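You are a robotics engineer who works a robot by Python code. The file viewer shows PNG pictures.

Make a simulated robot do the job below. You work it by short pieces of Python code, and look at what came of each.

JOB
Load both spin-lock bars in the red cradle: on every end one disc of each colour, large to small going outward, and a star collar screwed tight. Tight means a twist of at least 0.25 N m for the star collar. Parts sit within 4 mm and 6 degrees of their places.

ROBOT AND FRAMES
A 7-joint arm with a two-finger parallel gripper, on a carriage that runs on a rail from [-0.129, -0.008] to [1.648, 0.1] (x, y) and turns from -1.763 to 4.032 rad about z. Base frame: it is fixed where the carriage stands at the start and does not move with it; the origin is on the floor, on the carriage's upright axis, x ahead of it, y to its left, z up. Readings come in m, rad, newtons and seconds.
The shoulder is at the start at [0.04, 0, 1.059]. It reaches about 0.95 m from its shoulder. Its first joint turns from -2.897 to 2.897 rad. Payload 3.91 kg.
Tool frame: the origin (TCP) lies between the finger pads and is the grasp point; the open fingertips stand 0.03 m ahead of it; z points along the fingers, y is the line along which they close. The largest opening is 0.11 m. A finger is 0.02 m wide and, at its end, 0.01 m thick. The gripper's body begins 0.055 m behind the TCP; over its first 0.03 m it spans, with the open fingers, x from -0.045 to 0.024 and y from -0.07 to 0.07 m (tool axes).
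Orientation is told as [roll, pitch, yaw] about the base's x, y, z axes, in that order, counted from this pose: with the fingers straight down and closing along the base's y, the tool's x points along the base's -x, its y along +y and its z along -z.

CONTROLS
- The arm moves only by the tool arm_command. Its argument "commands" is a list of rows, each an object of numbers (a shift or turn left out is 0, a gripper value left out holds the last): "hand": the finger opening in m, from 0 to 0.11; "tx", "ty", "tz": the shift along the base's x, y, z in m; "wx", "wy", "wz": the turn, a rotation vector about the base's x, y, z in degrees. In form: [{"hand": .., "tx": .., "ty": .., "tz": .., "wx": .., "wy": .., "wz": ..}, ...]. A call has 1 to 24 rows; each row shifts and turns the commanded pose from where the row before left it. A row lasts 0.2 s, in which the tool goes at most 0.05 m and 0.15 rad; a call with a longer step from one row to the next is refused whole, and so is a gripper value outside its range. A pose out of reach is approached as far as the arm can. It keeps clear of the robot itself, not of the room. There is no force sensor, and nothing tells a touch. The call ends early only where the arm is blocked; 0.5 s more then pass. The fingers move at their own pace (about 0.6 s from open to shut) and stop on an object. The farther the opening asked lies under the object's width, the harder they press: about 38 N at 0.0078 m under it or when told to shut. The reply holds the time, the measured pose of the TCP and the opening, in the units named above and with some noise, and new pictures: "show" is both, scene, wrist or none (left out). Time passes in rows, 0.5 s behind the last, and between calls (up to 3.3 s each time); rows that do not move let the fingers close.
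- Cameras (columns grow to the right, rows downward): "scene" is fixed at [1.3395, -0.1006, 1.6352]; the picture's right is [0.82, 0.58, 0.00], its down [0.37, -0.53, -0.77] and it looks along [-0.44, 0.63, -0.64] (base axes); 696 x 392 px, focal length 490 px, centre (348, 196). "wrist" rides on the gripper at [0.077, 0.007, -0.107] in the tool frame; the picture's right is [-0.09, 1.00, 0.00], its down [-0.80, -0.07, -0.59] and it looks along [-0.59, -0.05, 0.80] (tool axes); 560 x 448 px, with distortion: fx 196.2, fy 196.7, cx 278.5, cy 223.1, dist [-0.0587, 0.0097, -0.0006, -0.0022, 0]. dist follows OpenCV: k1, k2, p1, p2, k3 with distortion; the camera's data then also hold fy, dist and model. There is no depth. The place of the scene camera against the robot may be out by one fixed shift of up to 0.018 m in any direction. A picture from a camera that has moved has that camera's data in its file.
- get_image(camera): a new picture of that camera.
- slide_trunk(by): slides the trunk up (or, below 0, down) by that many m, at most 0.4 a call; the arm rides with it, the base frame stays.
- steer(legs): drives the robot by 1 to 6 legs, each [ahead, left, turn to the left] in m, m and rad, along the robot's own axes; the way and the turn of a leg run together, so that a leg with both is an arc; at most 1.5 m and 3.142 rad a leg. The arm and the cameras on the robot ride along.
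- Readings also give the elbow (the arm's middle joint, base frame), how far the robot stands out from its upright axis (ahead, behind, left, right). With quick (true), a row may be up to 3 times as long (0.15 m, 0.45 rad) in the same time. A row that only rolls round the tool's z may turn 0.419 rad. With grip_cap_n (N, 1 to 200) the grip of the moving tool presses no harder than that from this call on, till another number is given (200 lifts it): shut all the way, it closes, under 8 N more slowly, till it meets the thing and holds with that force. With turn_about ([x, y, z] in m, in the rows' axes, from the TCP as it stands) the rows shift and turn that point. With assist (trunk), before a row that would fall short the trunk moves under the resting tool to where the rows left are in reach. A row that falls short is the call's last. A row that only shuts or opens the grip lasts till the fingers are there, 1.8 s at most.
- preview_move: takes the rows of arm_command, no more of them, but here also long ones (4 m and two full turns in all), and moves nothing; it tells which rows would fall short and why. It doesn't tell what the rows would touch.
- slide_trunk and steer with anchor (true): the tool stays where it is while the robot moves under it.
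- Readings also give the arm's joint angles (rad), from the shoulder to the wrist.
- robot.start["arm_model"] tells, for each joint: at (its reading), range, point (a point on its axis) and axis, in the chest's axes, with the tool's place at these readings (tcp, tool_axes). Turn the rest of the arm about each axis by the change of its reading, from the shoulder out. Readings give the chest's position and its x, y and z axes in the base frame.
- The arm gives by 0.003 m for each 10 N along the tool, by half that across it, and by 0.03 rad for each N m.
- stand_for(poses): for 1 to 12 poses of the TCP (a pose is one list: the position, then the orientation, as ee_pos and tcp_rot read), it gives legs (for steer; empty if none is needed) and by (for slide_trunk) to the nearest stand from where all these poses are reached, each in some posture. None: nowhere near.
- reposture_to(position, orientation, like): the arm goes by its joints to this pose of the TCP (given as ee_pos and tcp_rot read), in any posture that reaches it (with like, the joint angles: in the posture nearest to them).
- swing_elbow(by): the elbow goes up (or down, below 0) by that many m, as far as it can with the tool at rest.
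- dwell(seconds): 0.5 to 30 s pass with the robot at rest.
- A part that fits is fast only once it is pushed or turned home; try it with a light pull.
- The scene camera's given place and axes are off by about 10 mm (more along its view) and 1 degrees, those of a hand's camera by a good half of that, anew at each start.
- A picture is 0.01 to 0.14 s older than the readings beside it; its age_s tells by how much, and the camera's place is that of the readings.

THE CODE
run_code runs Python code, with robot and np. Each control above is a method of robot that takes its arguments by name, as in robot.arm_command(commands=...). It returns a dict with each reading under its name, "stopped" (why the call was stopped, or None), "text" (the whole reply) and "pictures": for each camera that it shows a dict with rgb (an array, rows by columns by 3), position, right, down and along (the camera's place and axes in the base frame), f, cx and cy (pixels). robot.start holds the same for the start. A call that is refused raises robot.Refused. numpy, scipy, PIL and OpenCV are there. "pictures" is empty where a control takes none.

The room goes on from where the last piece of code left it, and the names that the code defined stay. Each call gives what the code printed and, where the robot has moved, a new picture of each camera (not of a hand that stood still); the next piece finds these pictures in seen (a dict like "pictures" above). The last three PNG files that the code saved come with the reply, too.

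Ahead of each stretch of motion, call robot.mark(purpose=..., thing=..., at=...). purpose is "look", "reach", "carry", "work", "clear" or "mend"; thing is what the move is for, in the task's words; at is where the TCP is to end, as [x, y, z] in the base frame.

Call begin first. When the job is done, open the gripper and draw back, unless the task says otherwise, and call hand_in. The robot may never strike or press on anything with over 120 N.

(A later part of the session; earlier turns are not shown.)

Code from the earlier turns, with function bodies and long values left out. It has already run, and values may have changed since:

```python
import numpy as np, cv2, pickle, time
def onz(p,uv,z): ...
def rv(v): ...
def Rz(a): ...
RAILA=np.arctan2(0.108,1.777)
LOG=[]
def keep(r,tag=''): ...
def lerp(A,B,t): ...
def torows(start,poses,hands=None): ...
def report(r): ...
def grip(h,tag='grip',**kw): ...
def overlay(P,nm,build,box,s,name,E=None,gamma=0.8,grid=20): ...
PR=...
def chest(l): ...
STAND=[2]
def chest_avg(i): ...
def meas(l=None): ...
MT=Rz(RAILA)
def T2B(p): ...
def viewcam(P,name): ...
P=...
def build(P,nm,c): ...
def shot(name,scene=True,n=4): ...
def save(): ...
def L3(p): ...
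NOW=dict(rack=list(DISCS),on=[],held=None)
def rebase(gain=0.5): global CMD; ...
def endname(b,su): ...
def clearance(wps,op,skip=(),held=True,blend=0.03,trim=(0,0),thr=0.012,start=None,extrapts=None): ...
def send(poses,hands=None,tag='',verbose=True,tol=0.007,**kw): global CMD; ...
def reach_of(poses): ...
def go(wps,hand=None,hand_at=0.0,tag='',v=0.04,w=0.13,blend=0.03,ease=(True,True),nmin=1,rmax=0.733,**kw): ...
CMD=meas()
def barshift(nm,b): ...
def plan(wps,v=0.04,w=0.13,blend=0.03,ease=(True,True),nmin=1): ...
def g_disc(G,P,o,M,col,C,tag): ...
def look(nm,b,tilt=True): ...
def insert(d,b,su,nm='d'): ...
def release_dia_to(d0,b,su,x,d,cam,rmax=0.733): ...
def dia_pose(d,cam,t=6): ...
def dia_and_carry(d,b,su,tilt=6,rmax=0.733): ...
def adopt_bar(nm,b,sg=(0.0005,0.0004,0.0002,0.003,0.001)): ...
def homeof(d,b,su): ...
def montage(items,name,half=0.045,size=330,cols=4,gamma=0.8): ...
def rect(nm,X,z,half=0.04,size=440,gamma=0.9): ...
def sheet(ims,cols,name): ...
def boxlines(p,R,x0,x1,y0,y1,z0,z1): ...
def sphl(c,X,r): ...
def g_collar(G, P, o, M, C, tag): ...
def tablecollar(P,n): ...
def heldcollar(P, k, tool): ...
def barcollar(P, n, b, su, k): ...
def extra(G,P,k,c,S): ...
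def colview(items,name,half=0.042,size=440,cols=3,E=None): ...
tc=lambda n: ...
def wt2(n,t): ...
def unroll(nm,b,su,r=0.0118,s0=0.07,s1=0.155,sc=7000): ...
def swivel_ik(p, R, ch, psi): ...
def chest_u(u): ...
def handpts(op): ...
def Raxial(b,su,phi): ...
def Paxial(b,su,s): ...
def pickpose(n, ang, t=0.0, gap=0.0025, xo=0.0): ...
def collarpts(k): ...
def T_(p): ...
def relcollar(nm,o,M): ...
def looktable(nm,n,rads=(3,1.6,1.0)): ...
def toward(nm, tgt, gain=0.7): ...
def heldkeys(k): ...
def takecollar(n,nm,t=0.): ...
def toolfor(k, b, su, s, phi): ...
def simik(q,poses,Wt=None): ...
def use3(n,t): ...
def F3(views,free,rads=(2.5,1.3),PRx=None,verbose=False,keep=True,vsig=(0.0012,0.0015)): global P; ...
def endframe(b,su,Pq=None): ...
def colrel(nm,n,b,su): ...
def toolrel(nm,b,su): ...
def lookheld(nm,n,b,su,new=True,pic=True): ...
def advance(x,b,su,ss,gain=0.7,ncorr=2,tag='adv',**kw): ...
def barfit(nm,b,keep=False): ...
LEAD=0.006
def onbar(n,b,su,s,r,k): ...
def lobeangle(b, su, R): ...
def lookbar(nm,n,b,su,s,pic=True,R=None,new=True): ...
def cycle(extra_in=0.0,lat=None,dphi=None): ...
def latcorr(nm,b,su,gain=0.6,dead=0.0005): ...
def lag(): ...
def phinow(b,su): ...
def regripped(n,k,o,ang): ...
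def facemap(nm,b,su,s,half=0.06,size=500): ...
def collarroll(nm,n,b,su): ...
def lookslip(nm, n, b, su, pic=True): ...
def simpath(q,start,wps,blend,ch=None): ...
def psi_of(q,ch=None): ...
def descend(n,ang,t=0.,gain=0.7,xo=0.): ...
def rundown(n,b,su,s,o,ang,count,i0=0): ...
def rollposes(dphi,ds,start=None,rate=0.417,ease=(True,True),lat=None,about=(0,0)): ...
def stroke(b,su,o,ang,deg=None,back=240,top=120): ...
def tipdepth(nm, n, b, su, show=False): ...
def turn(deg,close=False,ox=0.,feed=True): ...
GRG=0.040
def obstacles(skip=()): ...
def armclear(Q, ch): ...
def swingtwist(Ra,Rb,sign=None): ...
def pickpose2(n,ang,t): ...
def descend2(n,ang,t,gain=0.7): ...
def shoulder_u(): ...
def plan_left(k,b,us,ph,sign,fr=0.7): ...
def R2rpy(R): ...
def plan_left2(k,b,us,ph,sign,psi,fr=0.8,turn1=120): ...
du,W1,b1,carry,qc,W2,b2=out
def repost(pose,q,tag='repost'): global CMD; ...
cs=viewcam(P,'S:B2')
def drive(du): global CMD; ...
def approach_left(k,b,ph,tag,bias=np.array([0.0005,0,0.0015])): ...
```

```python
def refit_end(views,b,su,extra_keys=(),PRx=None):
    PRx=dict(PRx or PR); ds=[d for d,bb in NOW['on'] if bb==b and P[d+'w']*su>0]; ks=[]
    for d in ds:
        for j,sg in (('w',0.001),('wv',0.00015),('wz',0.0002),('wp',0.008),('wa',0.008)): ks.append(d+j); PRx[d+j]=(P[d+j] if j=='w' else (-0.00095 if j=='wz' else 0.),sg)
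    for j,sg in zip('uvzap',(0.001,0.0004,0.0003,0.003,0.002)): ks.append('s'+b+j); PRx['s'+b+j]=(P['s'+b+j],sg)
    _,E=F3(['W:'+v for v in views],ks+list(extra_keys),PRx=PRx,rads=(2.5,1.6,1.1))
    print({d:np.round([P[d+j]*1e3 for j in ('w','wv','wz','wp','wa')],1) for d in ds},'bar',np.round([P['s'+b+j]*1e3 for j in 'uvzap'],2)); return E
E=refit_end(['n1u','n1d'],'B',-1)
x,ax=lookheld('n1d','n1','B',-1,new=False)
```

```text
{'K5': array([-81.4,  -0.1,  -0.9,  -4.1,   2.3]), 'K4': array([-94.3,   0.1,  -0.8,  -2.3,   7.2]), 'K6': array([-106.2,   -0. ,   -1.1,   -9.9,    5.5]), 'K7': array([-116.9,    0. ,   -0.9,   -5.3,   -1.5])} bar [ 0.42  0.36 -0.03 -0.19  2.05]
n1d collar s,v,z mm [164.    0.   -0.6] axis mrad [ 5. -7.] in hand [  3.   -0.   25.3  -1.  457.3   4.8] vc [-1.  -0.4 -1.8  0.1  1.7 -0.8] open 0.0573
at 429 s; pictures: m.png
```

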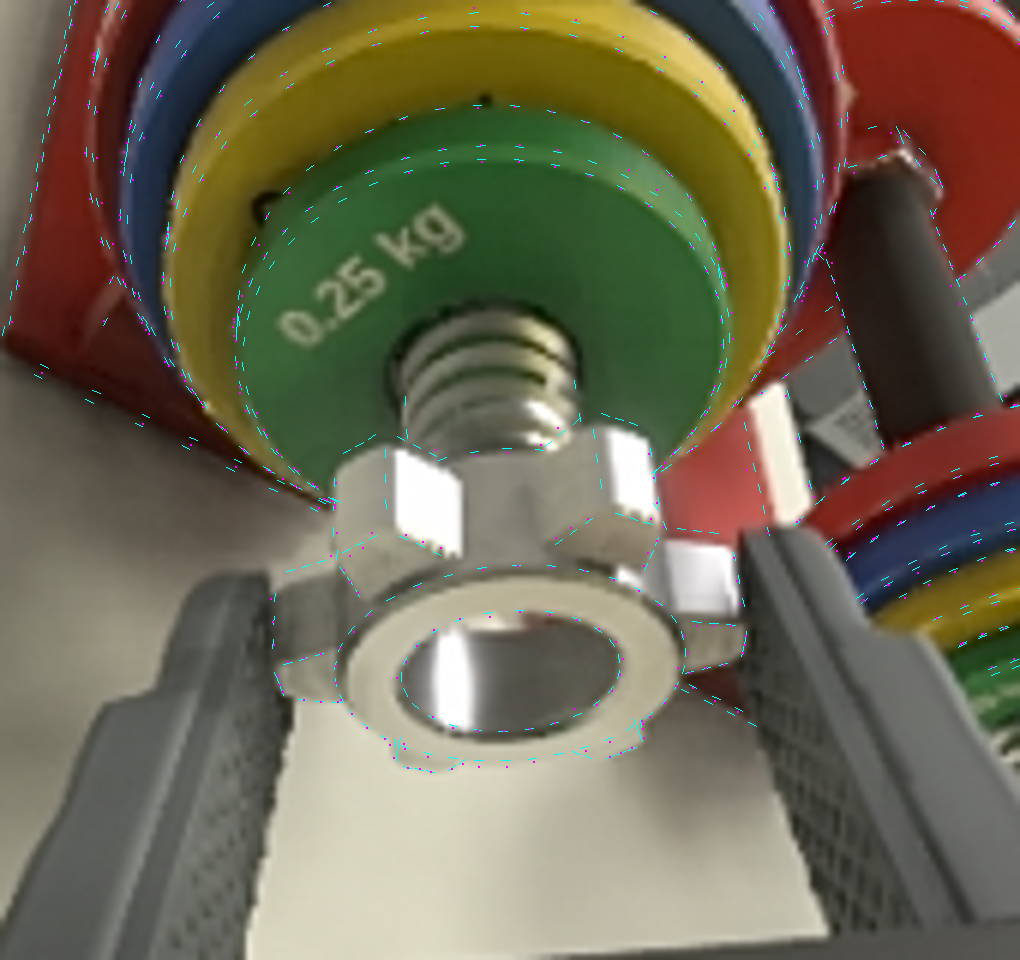

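```python
advance(x,'B',-1,[0.1615,0.1595,0.158],gain=0.8)
x,ax=lookheld('n1f','n1','B',-1)
if np.hypot(x[1],x[2])<0.0016:
    advance(x,'B',-1,[x[0]-0.0012,0.5*(x[0]-0.0012+0.152),0.152],gain=0.7,ncorr=1)
    x,ax=lookheld('n1g','n1','B',-1)
```

```text
t 431.1 stop None p [0.5589 0.6924 0.9109] err mm [-0.4  0.8 -0.4] rot err mrad [ 2.   0.2 -2.3] open 0.0573 q [0.016, 1.218, 0.07, 0.988, -1.204, 1.642, -1.712] chest z 1.06
n1f collar s,v,z mm [158.9   0.4  -0.1] axis mrad [ 5. -8.] in hand [  2.9  -0.   25.4  -0.6 456.3   3.9] vc [-1.3 -0.3 -1.4  1.2 -1.9 -1.1] open 0.0573
t 431.9 stop None p [0.5638 0.6923 0.9105] err mm [-2.5  0.5 -0.8] rot err mrad [ 2.3  0.6 -4.5] open 0.0573 q [0.023, 1.218, 0.066, 0.986, -1.204, 1.635, -1.716] chest z 1.0597
n1g collar s,v,z mm [154.6   0.1   1.1] axis mrad [ 1. -6.] in hand [  2.9  -0.   25.5   0.3 460.8   4.2] vc [-1.9 -0.1  0.4  7.3  2.7  1.3] open 0.0573
at 432 s; pictures: scene, wrist, m.png
```

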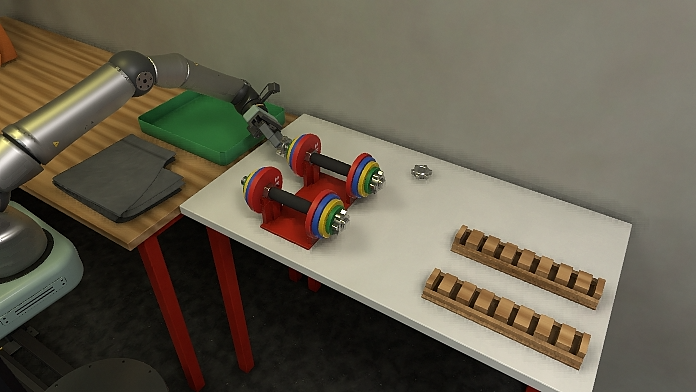

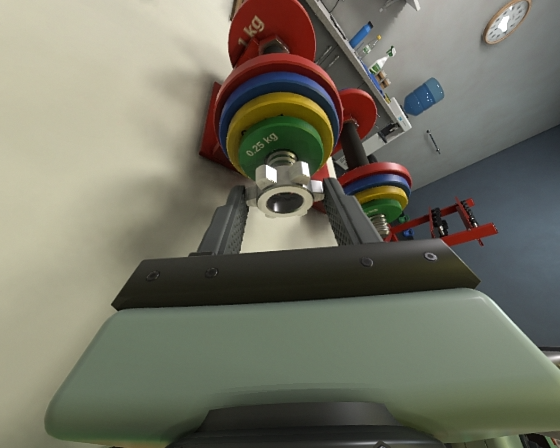

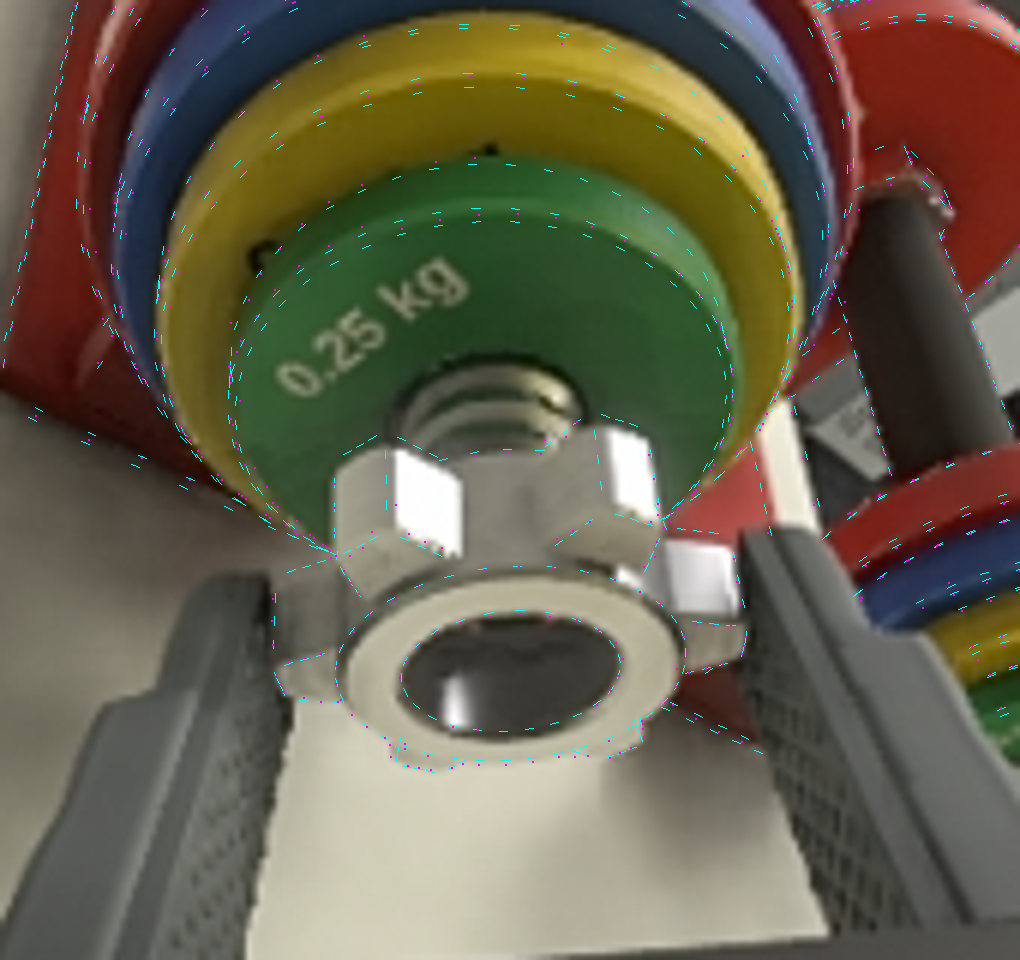

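```python
def coneposes(k,b,su,deg,rate=0.115):
    p0,R=CMD; o,_=heldcollar(P,k,CMD); ax=Raxial(b,su,0)[:,2]; d=np.radians(deg); N=int(np.ceil(abs(d)/rate+1.3))
    w=np.ones(N); w[0]=w[-1]=0.4; w[1]=w[-2]=0.85; f=np.cumsum(w)/w.sum()
    return [(o+ax*LEAD*d*t/2/np.pi+rv(ax*d*t)@(p0-o),rv(ax*d*t)@R) for t in f]
def startthread(n,b,su,deg):
    k='h'+n; ax=Raxial(b,su,0)[:,2]
    robot.mark(purpose='work',thing='screw the star collar onto the '+endname(b,su),at=L3(Paxial(b,su,0.154)))
    fw=coneposes(k,b,su,deg); t=robot.preview_move(commands=torows(CMD,fw))['text']; assert t.startswith('every row'),t
    c00=heldcollar(P,k,meas())[0]; send(fw,None,'screw'); c0=heldcollar(P,k,meas())[0]; print('rows',len(fw),'drew in mm',(c0-c00)@ax*1e3,'axial lag',(CMD[0]-meas()[0])@ax*1e3)
    lg=(CMD[0]-meas()[0])@ax; pull=max(0.004,lg+0.0025)
    send([(CMD[0]-ax*a*pull,CMD[1]) for a in (0.5,1.0)],None,'pull'); print('pull',pull,'moved along the axis mm',(heldcollar(P,k,meas())[0]-c0)@ax*1e3)
    return lookheld(n+'j',n,b,su)
x,ax=startthread('n1','B',-1,105)
```

```text
t 436.2 stop None p [0.5658 0.6802 0.9097] err mm [-3.   1.7 -0.1] rot err mrad [-10.2   1.6   7.8] open 0.0573 q [-0.054, 0.927, -0.086, 1.735, -1.852, 1.093, 0.628] chest z 1.06
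rows 18 drew in mm 1.278339773369239 axial lag 2.852710669668698
t 436.9 stop None p [0.5658 0.6801 0.9093] err mm [ 2.4  2.  -0.6] rot err mrad [-8.5  0.7  6. ] open 0.0573 q [-0.056, 0.929, -0.087, 1.733, -1.85, 1.096, 0.628] chest z 1.0601
pull 0.005352710669668697 moved along the axis mm 0.03333982303300245
n1j collar s,v,z mm [152.4   0.3  -0.4] axis mrad [11. -4.] in hand [  3.    0.1  25.3   0.5 470.3   5.4] vc [-0.8 -1.  -1.4  0.  -0.1  0.3] open 0.0573
at 439 s; pictures: scene, wrist, m.png
```

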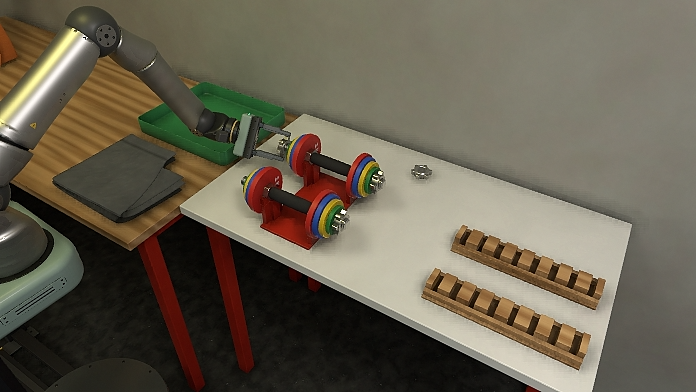

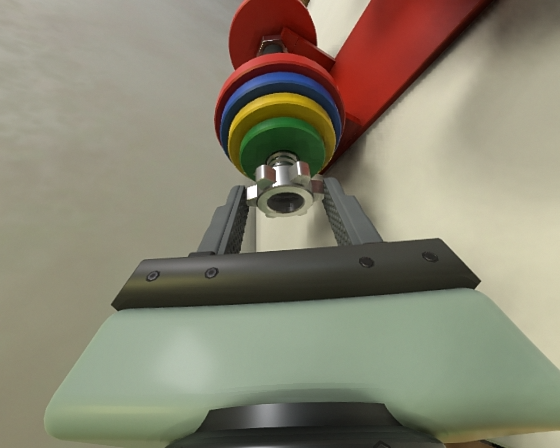

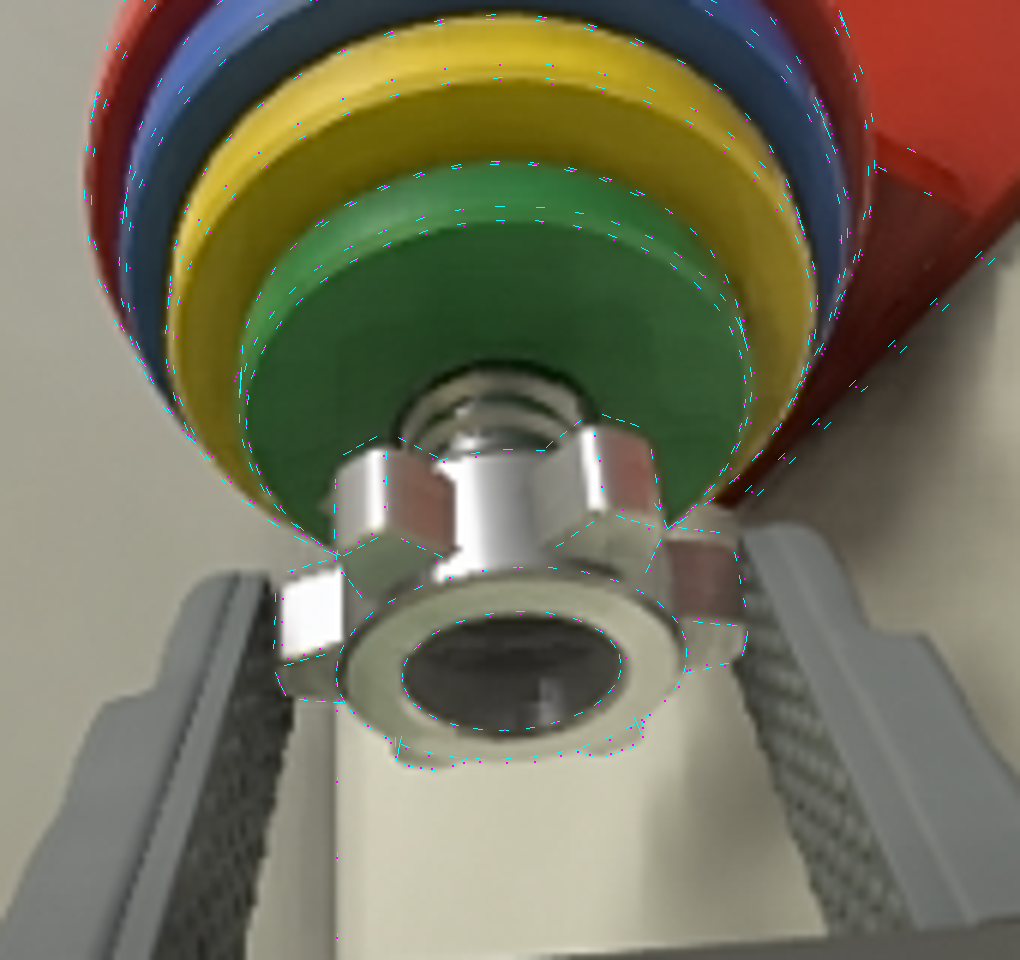

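```python
def straighten(n,b,su,s,vc,phi_to=None):
    k='h'+n; ob,E=endframe(b,su); o0=np.array([P[k+'0'],0,P[k+'2']]); c0=CMD[0]+CMD[1]@o0; cr=collarroll(n+'j',n,b,su)
    phi_to=cr-60*np.floor((cr+123)/60); print('collar roll',cr,'new grip at',phi_to)
    c1=Paxial(b,su,s)-vc; o1=np.array([0,0,0.0245]); R1=Raxial(b,su,np.radians(cr-28)); Pl=[]
    for f in np.cumsum([0.6,1,1,1,1,1])/5.6:
        R=lerp(CMD,(c1,R1),f)[1]; Pl.append((c0+(c1-c0)*f-R@(o0+(o1-o0)*f),R))
    Pl+=rollposes(np.radians(phi_to-(cr-28)),0,start=Pl[-1],ease=(False,True))
    t=robot.preview_move(commands=torows(CMD,Pl))['text']; assert t.startswith('every row'),t
    cl=clearance(Pl,0.072,blend=0.001,thr=0.016); print(cl); assert not cl or cl[0][0]>8
    send([CMD]+Pl,[0.072]+[None]*(len(Pl)-1)+[None],'regrip')
    return lookbar(n+'k',n,b,su,s)
s,o,ang=straighten('n1','B',-1,x[0],np.array([-0.0009,-0.0006,-0.0015]))
```

```text
collar roll 59.214768193902216 new grip at -120.78523180609778
[(11.9, 'cam', 'lefttable', 13.0), (13.7, 'wrist', 'tray', 6.46)]
t 441.9 stop None p [0.5662 0.6857 0.9055] err mm [ 1.2 -0.9  0.2] rot err mrad [-3.5  1.2 -3.6] open 0.0723 q [-0.089, 1.175, -0.091, 1.33, -1.522, 1.499, -2.758] chest z 1.0592
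n1k collar s,y,z,p,q [152.6  -0.2  -0.1   2.    6.2] in tool mm [ 1.1  0.1 23.6] lobe off deg -0.0 tool [176.2  -1.2   0.5] [0. 2.] open 0.0723
at 442 s; pictures: scene, wrist, m.png
```

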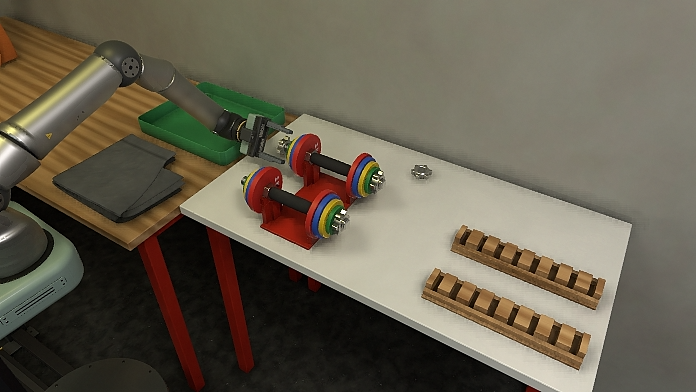

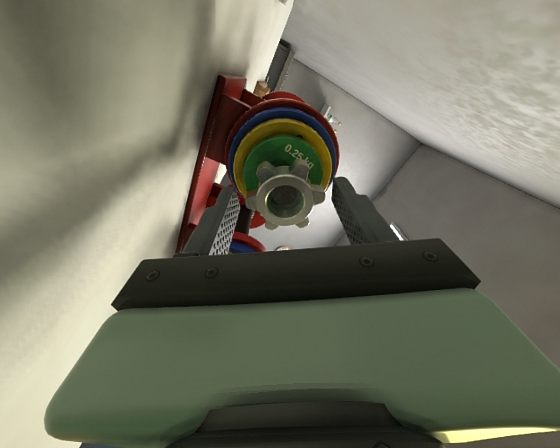

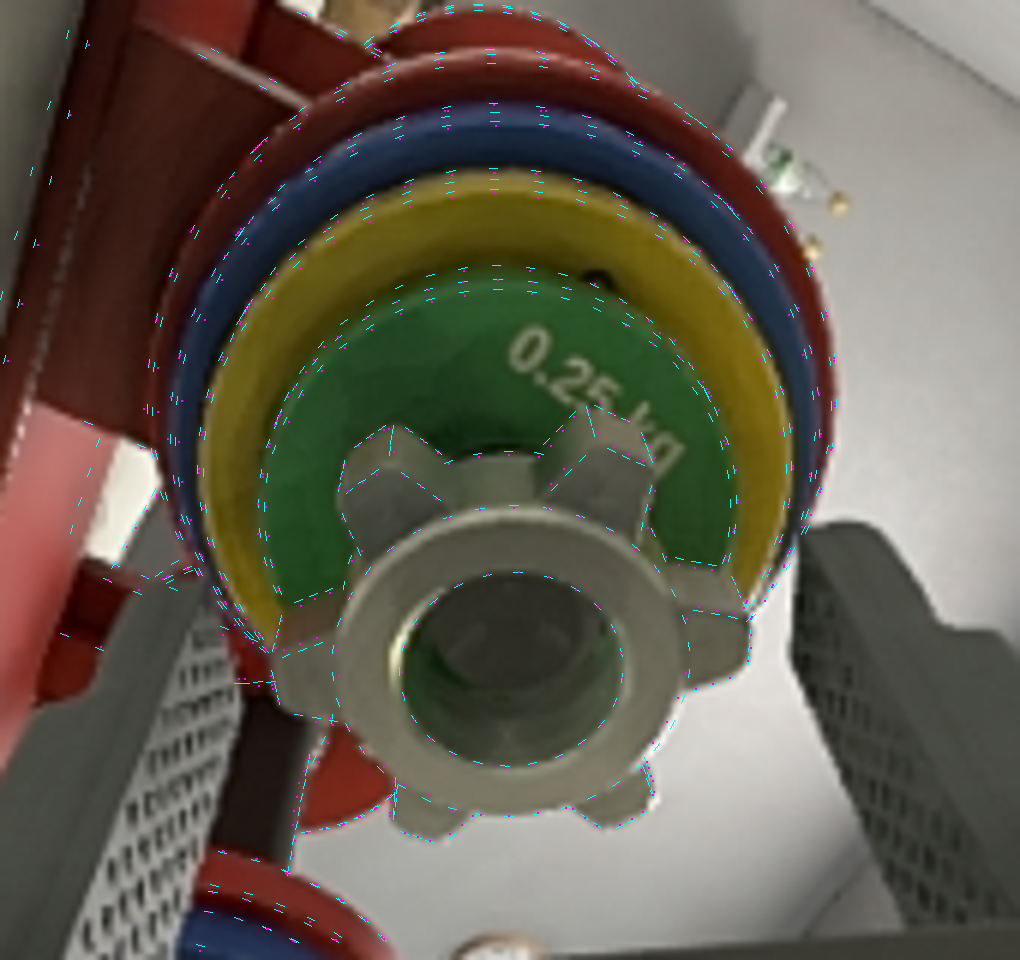

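```python
RS={}
def rundown(n,b,su,count):
    for i in range(count):
        s,o,ang=RS[n][-1]
        assert abs(ang)<0.09 and np.hypot(o[0],o[1])<0.003 and 0.021<o[2]<0.028 and phinow(b,su)>-125.5
        d=stroke(b,su,o,ang); exp=LEAD*d/360; nm=n+'m%d'%len(RS[n])
        RS[n].append(lookbar(nm,n,b,su,s-exp)); print('   turned %.1f, phi now %.1f'%(d,phinow(b,su)))
        assert abs(s-RS[n][-1][0]-exp)<0.0012
    save()
RS['n1']=[(s,o,ang)]
rundown('n1','B',-1,4); print(tipdepth('n1m4','n1','B',-1))
```

```text
end of stroke lag -3.2 mrad -1.4 mm open 0.0575 q [-0.12  1.19 -0.16  1.31 -1.48  1.46  1.44]
t 448.6 stop None p [0.5689 0.6873 0.9032] err mm [ 0.5 -0.  -1.7] rot err mrad [-3.8  0.2 -0.9] open 0.0672 q [-0.084, 1.182, -0.087, 1.319, -1.529, 1.499, -2.747] chest z 1.0581
n1m1 collar s,y,z,p,q [148.3  -0.1  -0.1   2.4   9.2] in tool mm [-0.8  0.2 24.9] lobe off deg -0.6 tool [173.2   0.4  -0.7] [-1. -0.] open 0.0672
   turned 240.8, phi now -120.0
   end of stroke lag -3.2 mrad -0.4 mm open 0.0574 q [-0.11  1.18 -0.14  1.33 -1.5   1.46  1.45]
t 454.8 stop None p [0.5721 0.6872 0.9059] err mm [-0.6  0.   0.6] rot err mrad [-9.1 -1.6 -4.9] open 0.0674 q [-0.077, 1.18, -0.087, 1.321, -1.532, 1.499, -2.742] chest z 1.0606
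n1m2 collar s,y,z,p,q [144.2  -0.2  -0.1   0.1   4.9] in tool mm [ 0.7 -0.7 25.8] lobe off deg -0.1 tool [170.   -0.4   0.9] [ 3. -1.] open 0.0674
   turned 240.0, phi now -119.4
   end of stroke lag -1.3 mrad 0.6 mm open 0.0573 q [-0.11  1.19 -0.16  1.32 -1.49  1.45  1.44]
t 461.1 stop None p [0.5781 0.688  0.9024] err mm [ 0.5  0.3 -2.4] rot err mrad [-4.6 -1.4 -3.9] open 0.0673 q [-0.07, 1.187, -0.093, 1.314, -1.536, 1.489, -2.747] chest z 1.0601
n1m3 collar s,y,z,p,q [140.1  -0.1   0.1   2.8   0.9] in tool mm [-1.6  1.6 23.8] lobe off deg -1.1 tool [163.9   0.5  -2.1] [ 1. -0.] open 0.0673
   turned 239.4, phi now -119.9
   end of stroke lag 1.3 mrad -0.6 mm open 0.0572 q [-0.1   1.18 -0.15  1.33 -1.5   1.45  1.45]
t 467.2 stop None p [0.5809 0.6872 0.9043] err mm [-0.2 -0.3 -1.6] rot err mrad [-1.3 -4.3 -2.5] open 0.0672 q [-0.07, 1.185, -0.099, 1.318, -1.538, 1.484, -2.724] chest z 1.0614
n1m4 collar s,y,z,p,q [136.3  -0.1   0.    2.7   0. ] in tool mm [-0.3  0.1 24.9] lobe off deg -0.1 tool [161.1   0.1  -0.3] [ 0. -5.] open 0.0672
   turned 239.9, phi now -118.9
[ 4.24 12.7   9.4 ]
at 467 s; pictures: scene, wrist, m.png
```

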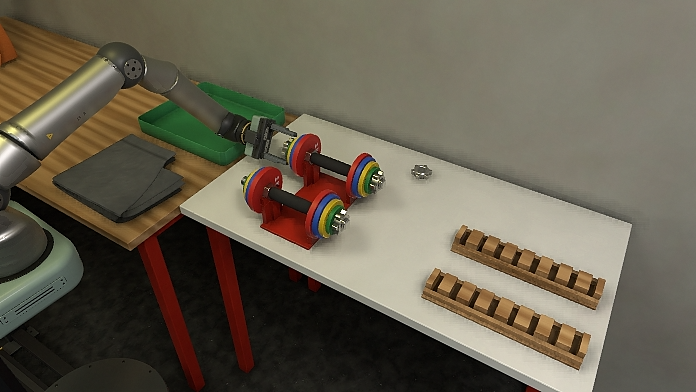

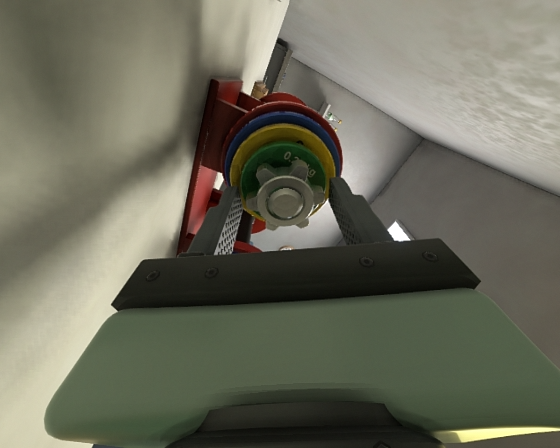

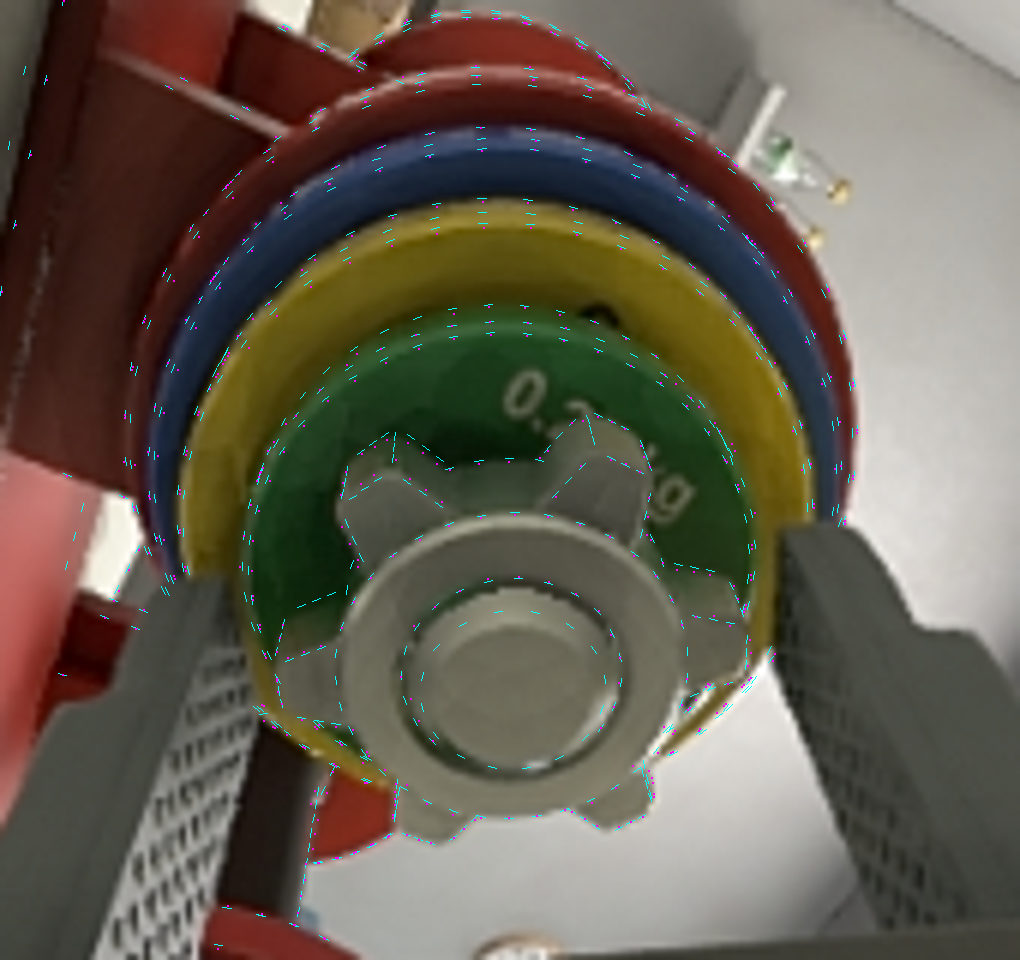

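```python
s,o,ang=RS['n1'][-1]
d=stroke('B',-1,o,ang,back=210)
s,o,ang=lookbar('n1p','n1','B',-1,s-LEAD*d/360,R=CMD[1]@Rz(-np.pi/6)); print(d,phinow('B',-1),collarroll('n1p','n1','B',-1),tipdepth('n1p','n1','B',-1))
```

```text
end of stroke lag 0.7 mrad 0.3 mm open 0.0573 q [-0.09  1.18 -0.14  1.33 -1.52  1.45  1.45]
t 474.1 stop None p [0.585  0.6887 0.9047] err mm [-0.3  1.1 -1.3] rot err mrad [-0.9 -0.2 -0.4] open 0.0675 q [-0.073, 1.187, -0.113, 1.316, -1.531, 1.468, -2.217] chest z 1.0631
n1p collar s,y,z,p,q [132.7  -0.   -0.2   5.6   1.9] in tool mm [-0.2  0.1 24.6] lobe off deg 30.0 tool [157.4   0.1  -0.3] [-1.  1.] open 0.0675
238.90089003227698 -89.86405385144381 -119.93013432207871 [ 6.16 16.    9.4 ]
at 474 s; pictures: scene, wrist, m.png
```

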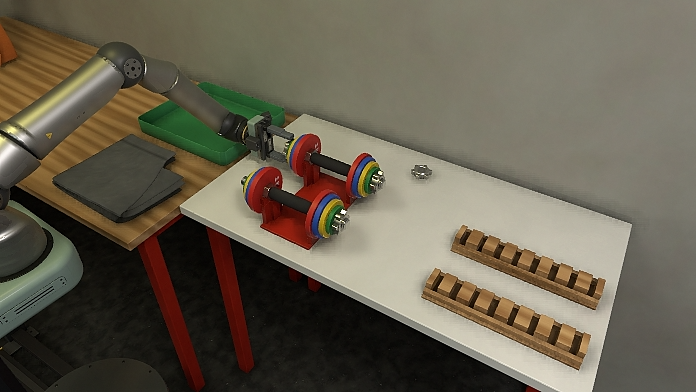

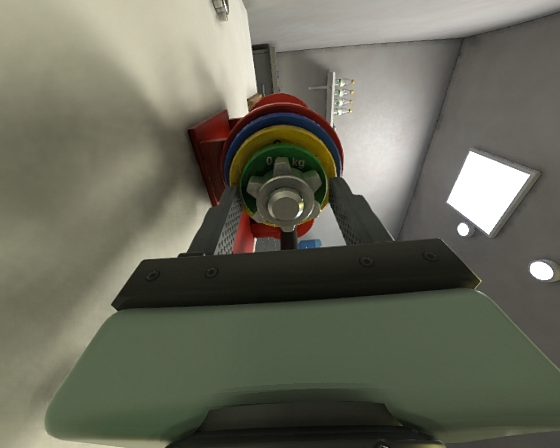

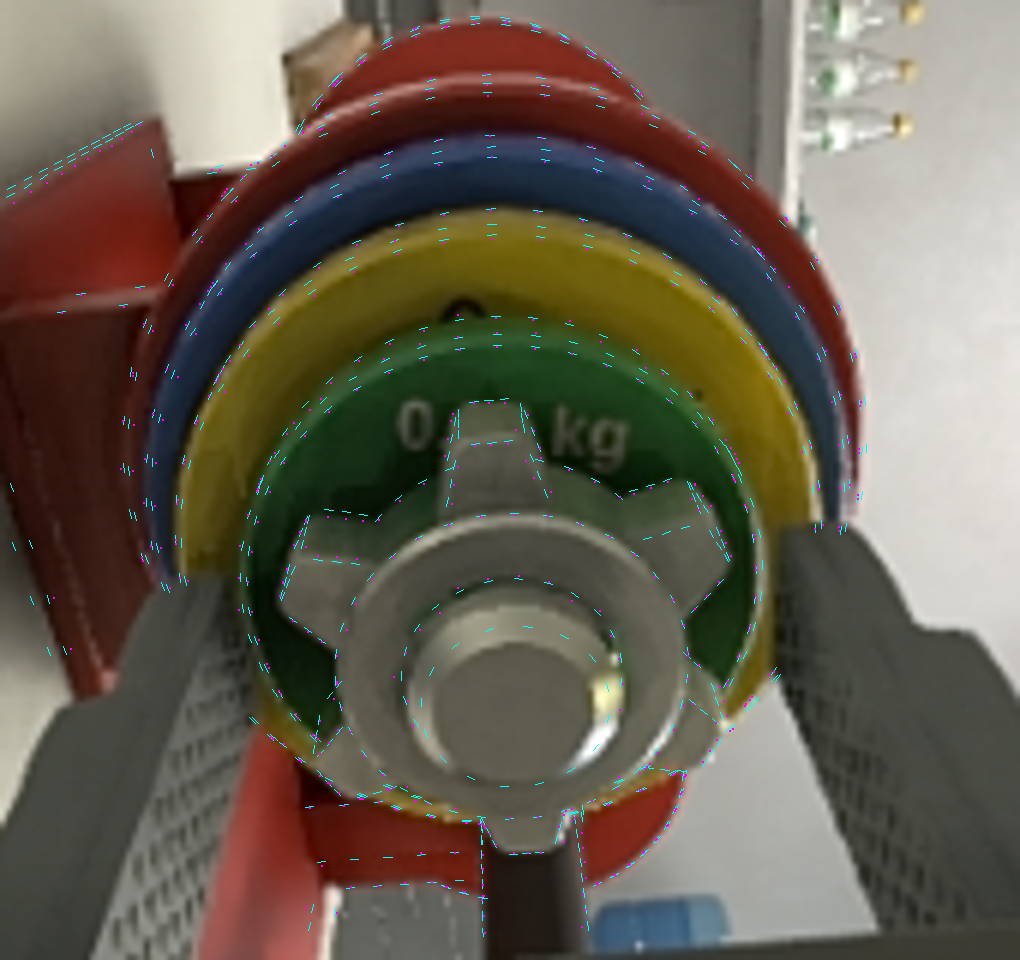

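```python
def turn(deg,close=None,ox=0.,feed=True):
    d=np.radians(deg); fw=rollposes(d,LEAD*d/2/np.pi*feed,about=(ox,0))
    r=send(([CMD] if close else [])+fw,[close]+[None]*len(fw) if close else None,'screw',verbose=False)
    print('turn',deg,'roll lag mrad %.1f  axial lag mm %.1f'%lag(),'open',r['opening'],'q7',r['joint angles'][6]); return lag()[0]
def tighten(n,b,su,o,first,step=6):
    regripped(n,'h'+n+'g',o,np.radians(30)); L=turn(first,close=GRG,ox=0.5*o[0]); tot=first
    if L<8:
        lookheld(n+'q',n,b,su,pic=False); print(tipdepth(n+'q',n,b,su))
    while L<9 and phinow(b,su)<120:
        L=turn(step); tot+=step
    lookheld(n+'r',n,b,su); print('total',tot,'phi',phinow(b,su),'collar roll',collarroll(n+'r',n,b,su),tipdepth(n+'r',n,b,su)); return L
L=tighten('n1','B',-1,o,108)
```

```text
turn 108 roll lag mrad 0.3  axial lag mm 1.0 open 0.051 q7 -0.333
n1q collar s,v,z mm [130.8   0.4  -0.3] axis mrad [2. 1.] in hand [ -0.1  -0.1  24.9  -1.   -2.8 526.2] vc [-0.8 -1.1 -1.4 -1.5 -0.9 -0.4] open 0.051
[ 4.6 18.1  9.4]
turn 6 roll lag mrad -3.6  axial lag mm 0.3 open 0.0511 q7 -0.225
turn 6 roll lag mrad 0.8  axial lag mm 0.4 open 0.0511 q7 -0.124
turn 6 roll lag mrad -0.3  axial lag mm 0.7 open 0.0511 q7 -0.019
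turn 6 roll lag mrad -0.3  axial lag mm 0.4 open 0.0511 q7 0.084
turn 6 roll lag mrad 0.1  axial lag mm 0.5 open 0.0511 q7 0.19
turn 6 roll lag mrad 21.1  axial lag mm 0.4 open 0.0511 q7 0.274
n1r collar s,v,z mm [130.1   0.6   0. ] axis mrad [-1.  1.] in hand [ -0.4  -0.   25.3  -2.1  -3.6 526.3] vc [-1.7 -0.7 -1.4  1.4 -0.4  1.1] open 0.0511
total 144 phi 54.13594614855619 collar roll 22.848230743568507 [ 4.56 18.8   9.4 ]
at 480 s; pictures: scene, wrist, m.png
```

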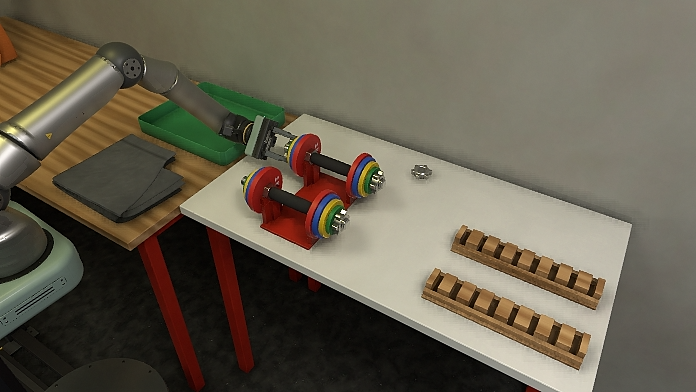

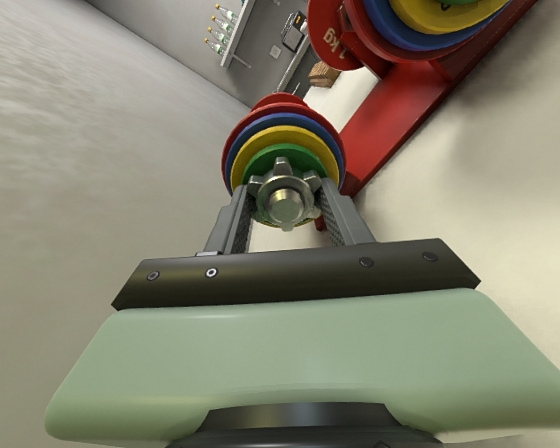

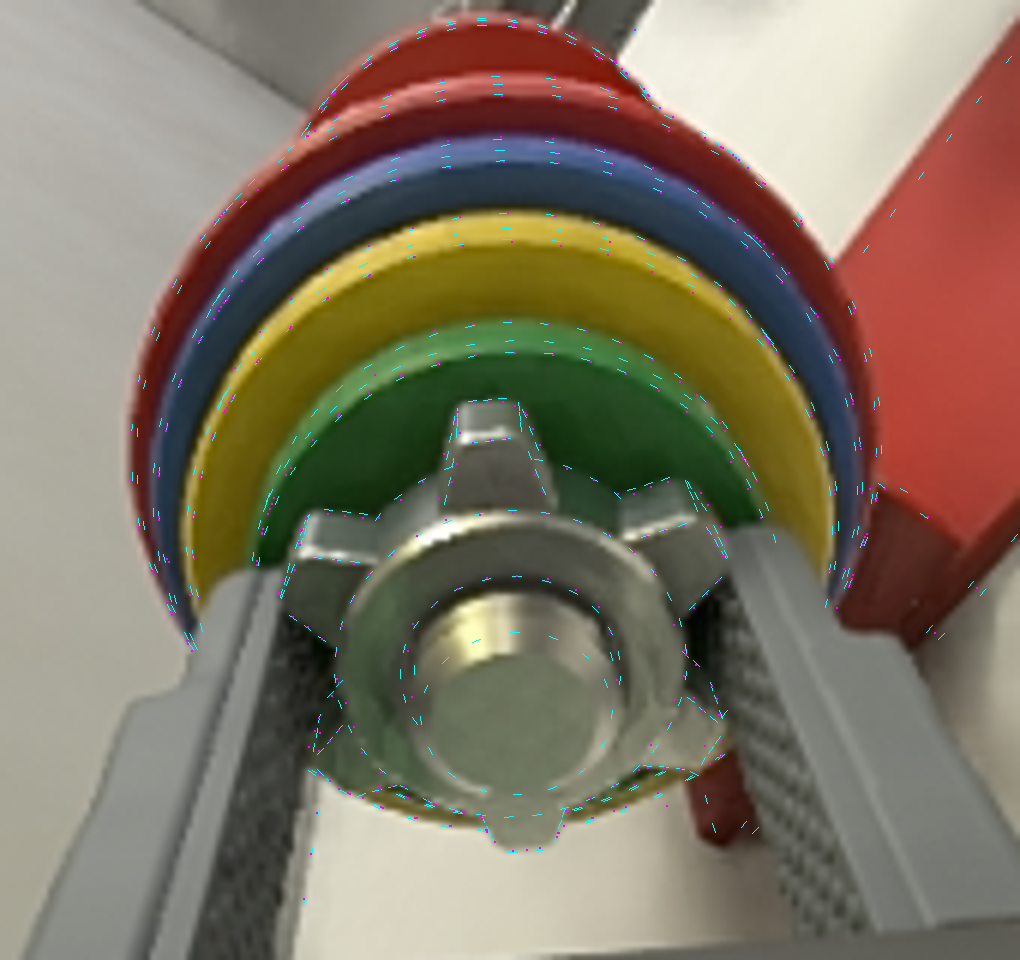

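```python
L=turn(2,feed=False)
lookheld('n1s','n1','B',-1); print(collarroll('n1s','n1','B',-1))
sav=NOW['col']['n1']; onbar('n1','B',-1,0.1302,np.radians(23),'tmp3')
US0=0.215; chR=chest_u(US0); ch=chest_avg(len(LOG)-1); du=US0-shoulder_u()
def reach_ch(poses,h): 
    sh=np.array(h[:3])+0.04*np.array([np.cos(h[3]),np.sin(h[3]),0]); return np.array([np.linalg.norm(q[0]-0.205*q[1][:,2]-sh) for q in poses])
for t in (22,23,24,25): g=pickpose2('n0',-59,t); print(t,reach_ch([g],chR),T_(g[0]-0.205*g[1][:,2]))
T0=24; g=pickpose2('n0',-59,T0); z=g[1][:,2]; p0,R=CMD
for sign in (1,-1):
    fR,a,tw=swingtwist(R,g[1],sign); print('swing',a,'twist',tw)
NOW['col']['n1']=sav
print(swivel_ik(*g,chR,0)[0].round(2),LOG[-1]['joint angles'],du)
```

```text
turn 2 roll lag mrad 26.9  axial lag mm 0.2 open 0.0511 q7 0.305
n1s collar s,v,z mm [130.5   0.4   0.6] axis mrad [-2.  2.] in hand [ -0.4  -0.   25.4  -1.5  -3.5 526.7] vc [-2.4 -0.2 -0.7  2.   1.7 -0. ] open 0.0511
24.539242277836667
22 [0.7313] [210.2 206.6 223.8]
23 [0.7281] [212.2 203.3 222.4]
24 [0.7249] [214.1 200.1 220.9]
25 [0.7218] [216.  196.9 219.4]
swing 101.90887097245992 twist 26.540167791342093
swing 101.90887097245992 twist -333.4598322086579
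[-0.06  1.28 -0.    0.66  0.28  0.86 -0.68] [-0.079, 1.183, -0.129, 1.321, -1.524, 1.457, 0.305] 0.6114979529034799
at 480 s; pictures: scene, wrist, m.png
```

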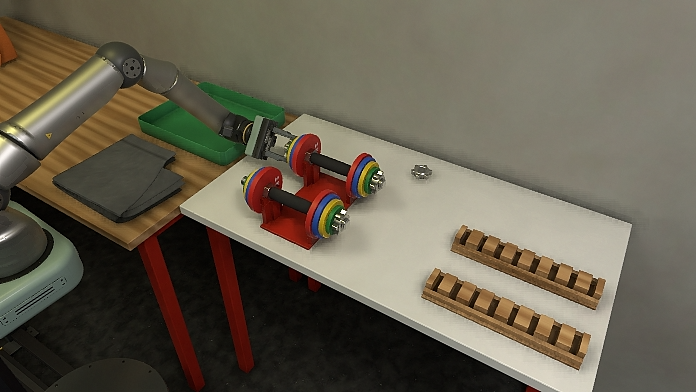

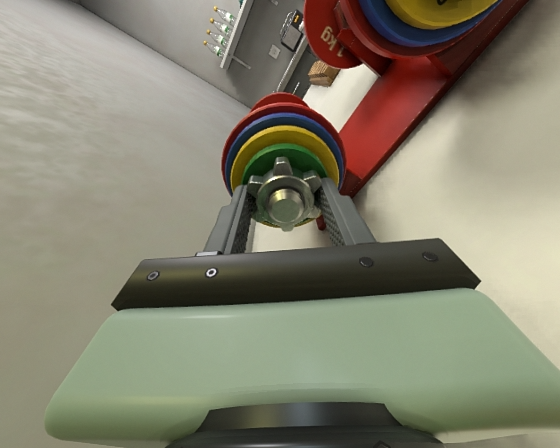

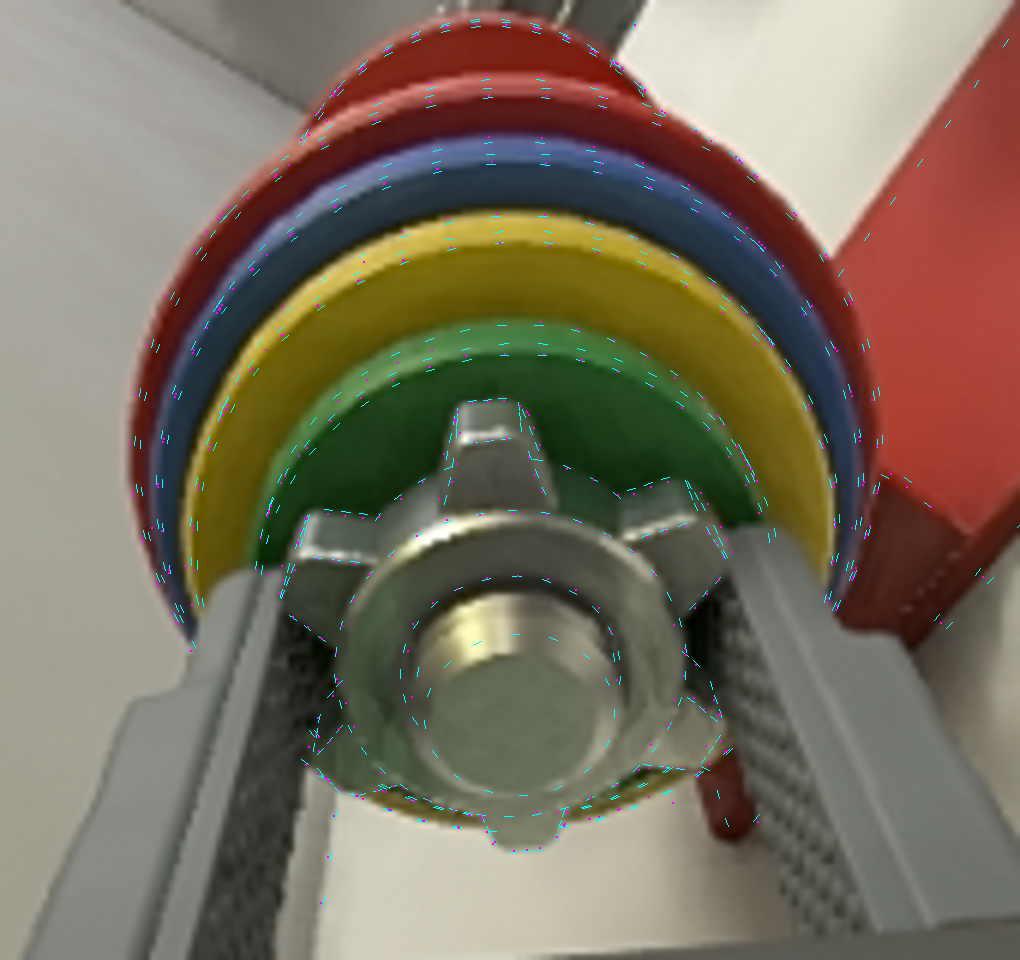

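```python
robot.mark(purpose='clear',thing='star collar on the '+endname('B',-1),at=L3(CMD[0]-CMD[1][:,2]*0.035))
grip(0.072); print('lag after letting go',lag())
s,o,ang=lookbar('n1v','n1','B',-1,0.1302,R=CMD[1]@Rz(np.radians(22-phinow('B',-1))),pic=False); print('collar roll',collarroll('n1v','n1','B',-1),tipdepth('n1v','n1','B',-1)); barfit('n1v','B')
overlay(P,'W:n1v',build,(200,90,370,250),6,'m2.png',grid=0)
p0,R=CMD; fR,a,tw=swingtwist(R,g[1],1)
ptr=np.ravel(T2B([0.24,0.19,0.215])); ptb=ptr-MT[:,0]*du
W1=[(p0-R[:,2]*0.036,R),(p0-R[:,2]*0.075+[0,0,0.07]+MT[:,1]*0.02,fR(0.25)),(ptb,fR(0.8))]; b1=[0.018,0.05]
Q1=simpath(np.array(LOG[-1]['joint angles']),CMD,W1,b1); print(Q1[-1].round(2),psi_of(Q1[-1]),armclear(Q1,ch),len(plan([CMD]+W1,[0.018,0.04,0.045],0.14,b1)))
print(clearance(W1,0.072,blend=b1,thr=0.03,trim=(0.6,0))); print(clearance([(ptr,fR(0.8))],0.072,start=W1[-1],thr=0.06)[:3])
W2=[(g[0]-z*0.085,fR(0.97)),g]; Q2=simpath(Q1[-1],(ptr,fR(0.8)),W2,[0.04],chR); print(Q2[-1].round(2),psi_of(Q2[-1],chR),clearance(W2,0.072,start=(ptr,fR(0.8)),blend=[0.04],thr=0.04,skip=('n0',)))
```

```text
t 480.7 stop None p [0.5877 0.6885 0.9052] err mm [-0.   0.9 -0.9] rot err mrad [-2.9  3.2 -0.8] open 0.0721 q [-0.077, 1.18, -0.127, 1.321, -1.522, 1.452, 0.326] chest z 1.0597
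lag after letting go (np.float64(2.7319099572630456), np.float64(-0.04392427220237023))
n1v collar s,y,z,p,q [130.6   0.1  -0.3  -7.4  -2.2] in tool mm [-0.1  0.5 23.8] lobe off deg 32.9 tool [154.4   0.3   0.2] [0. 2.] open 0.0721
collar roll 23.191443088569216 [ 4.74 18.6   9.4 ]
n1v bar [ 1.16  0.33 -0.68 -1.55  7.36] vc [-0.5 -0.7 -1.3  0.9  0.2 -0.5]
[ 0.24  0.83  0.58  1.15 -0.72  0.98 -0.19] 0.4328145184273481 352.7 14
[(9.9, 'finger', 'n1', 0.65), (16.1, 'wrist', 'tray', 0.65), (19.3, 'body', 'lefttable', 1.02), (21.0, 'finger', 'barB', 0.8), (22.7, 'body', 'table', 0.65), (26.6, 'finger', 'K7', 0.65), (27.1, 'wrist', 'lefttable', 0.65), (27.3, 'body', 'tray', 1.23)]
[]
[ 0.15  1.36  0.73  0.66 -0.58  0.89 -0.39] 0.708048038084511 [(4.2, 'finger', 'table', 1.97)]
at 481 s; pictures: scene, wrist, m2.png
```

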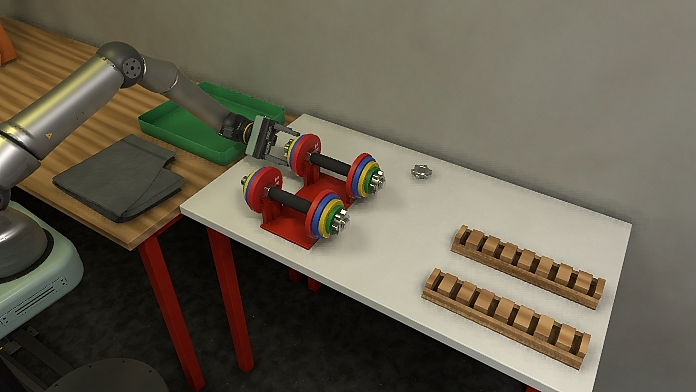

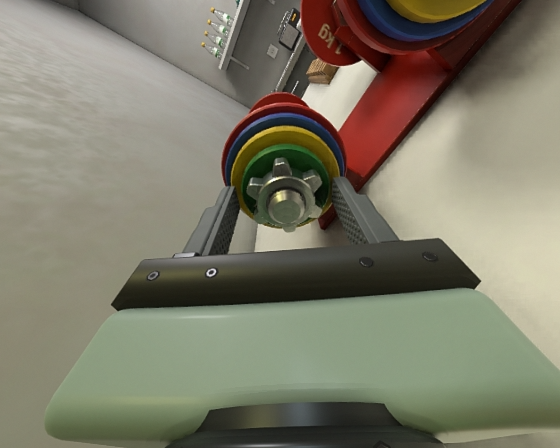

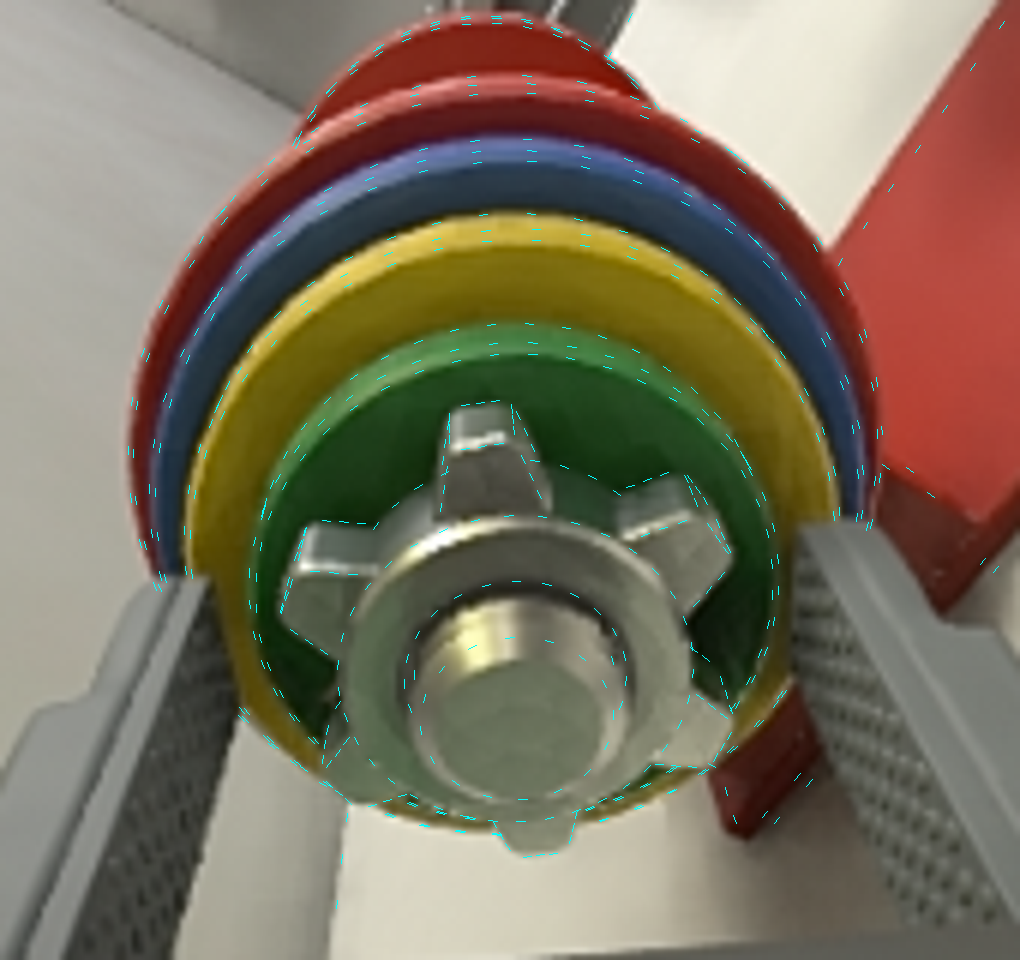

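```python
robot.mark(purpose='reach',thing='star collar',at=L3(g[0]))
go(W1,tag='up',v=[0.018,0.04,0.045],w=0.14,blend=b1)
drive(du); rebase(0.5)
print(reach_of([g]))
W2=[(g[0]-z*0.085,fR(0.97)),(g[0]-z*0.028,g[1])]
go(W2,tag='n0a',v=[0.035,0.018],blend=[0.04])
shot('n0a',scene=True); E=looktable('n0a','n0'); save()
```

```text
t 483.9 stop None p [0.3625 0.7792 1.032 ] err mm [-1.2  0.7 -1. ] rot err mrad [0.7 1.8 3.3] open 0.0721 q [0.227, 0.829, 0.564, 1.148, -0.7, 0.97, -0.201] chest z 1.0595
t 487.5 stop None p [0.9563 0.8151 1.031 ] err mm [-1.1  1.2 -2.7] rot err mrad [-0.4  0.7  3.4] open 0.0721 q [0.227, 0.829, 0.562, 1.15, -0.7, 0.969, -0.199] chest z 1.0605
stand [0.9804 0.0593 1.0605 1.5776] u 0.20263036602006368
[0.7259]
t 489.8 stop None p [0.9068 0.8837 0.8752] err mm [-0.2  0.1 -2. ] rot err mrad [-1.   1.7  0.9] open 0.0721 q [0.201, 1.279, 0.693, 0.754, -0.525, 0.878, -0.401] chest z 1.0605
W:n0a 135 med 0.15 [ 0.1  0.1 -0.4  0.  -0.2  0. ]
n0u 166.78±0.50; n0v 277.50±0.43; n0a 541.79±5.29
moved [-1.1 -0.1  4. ]
in tool frame mm [ 2.9  0.9 51.9]
at 490 s; pictures: scene, wrist, m.png
```

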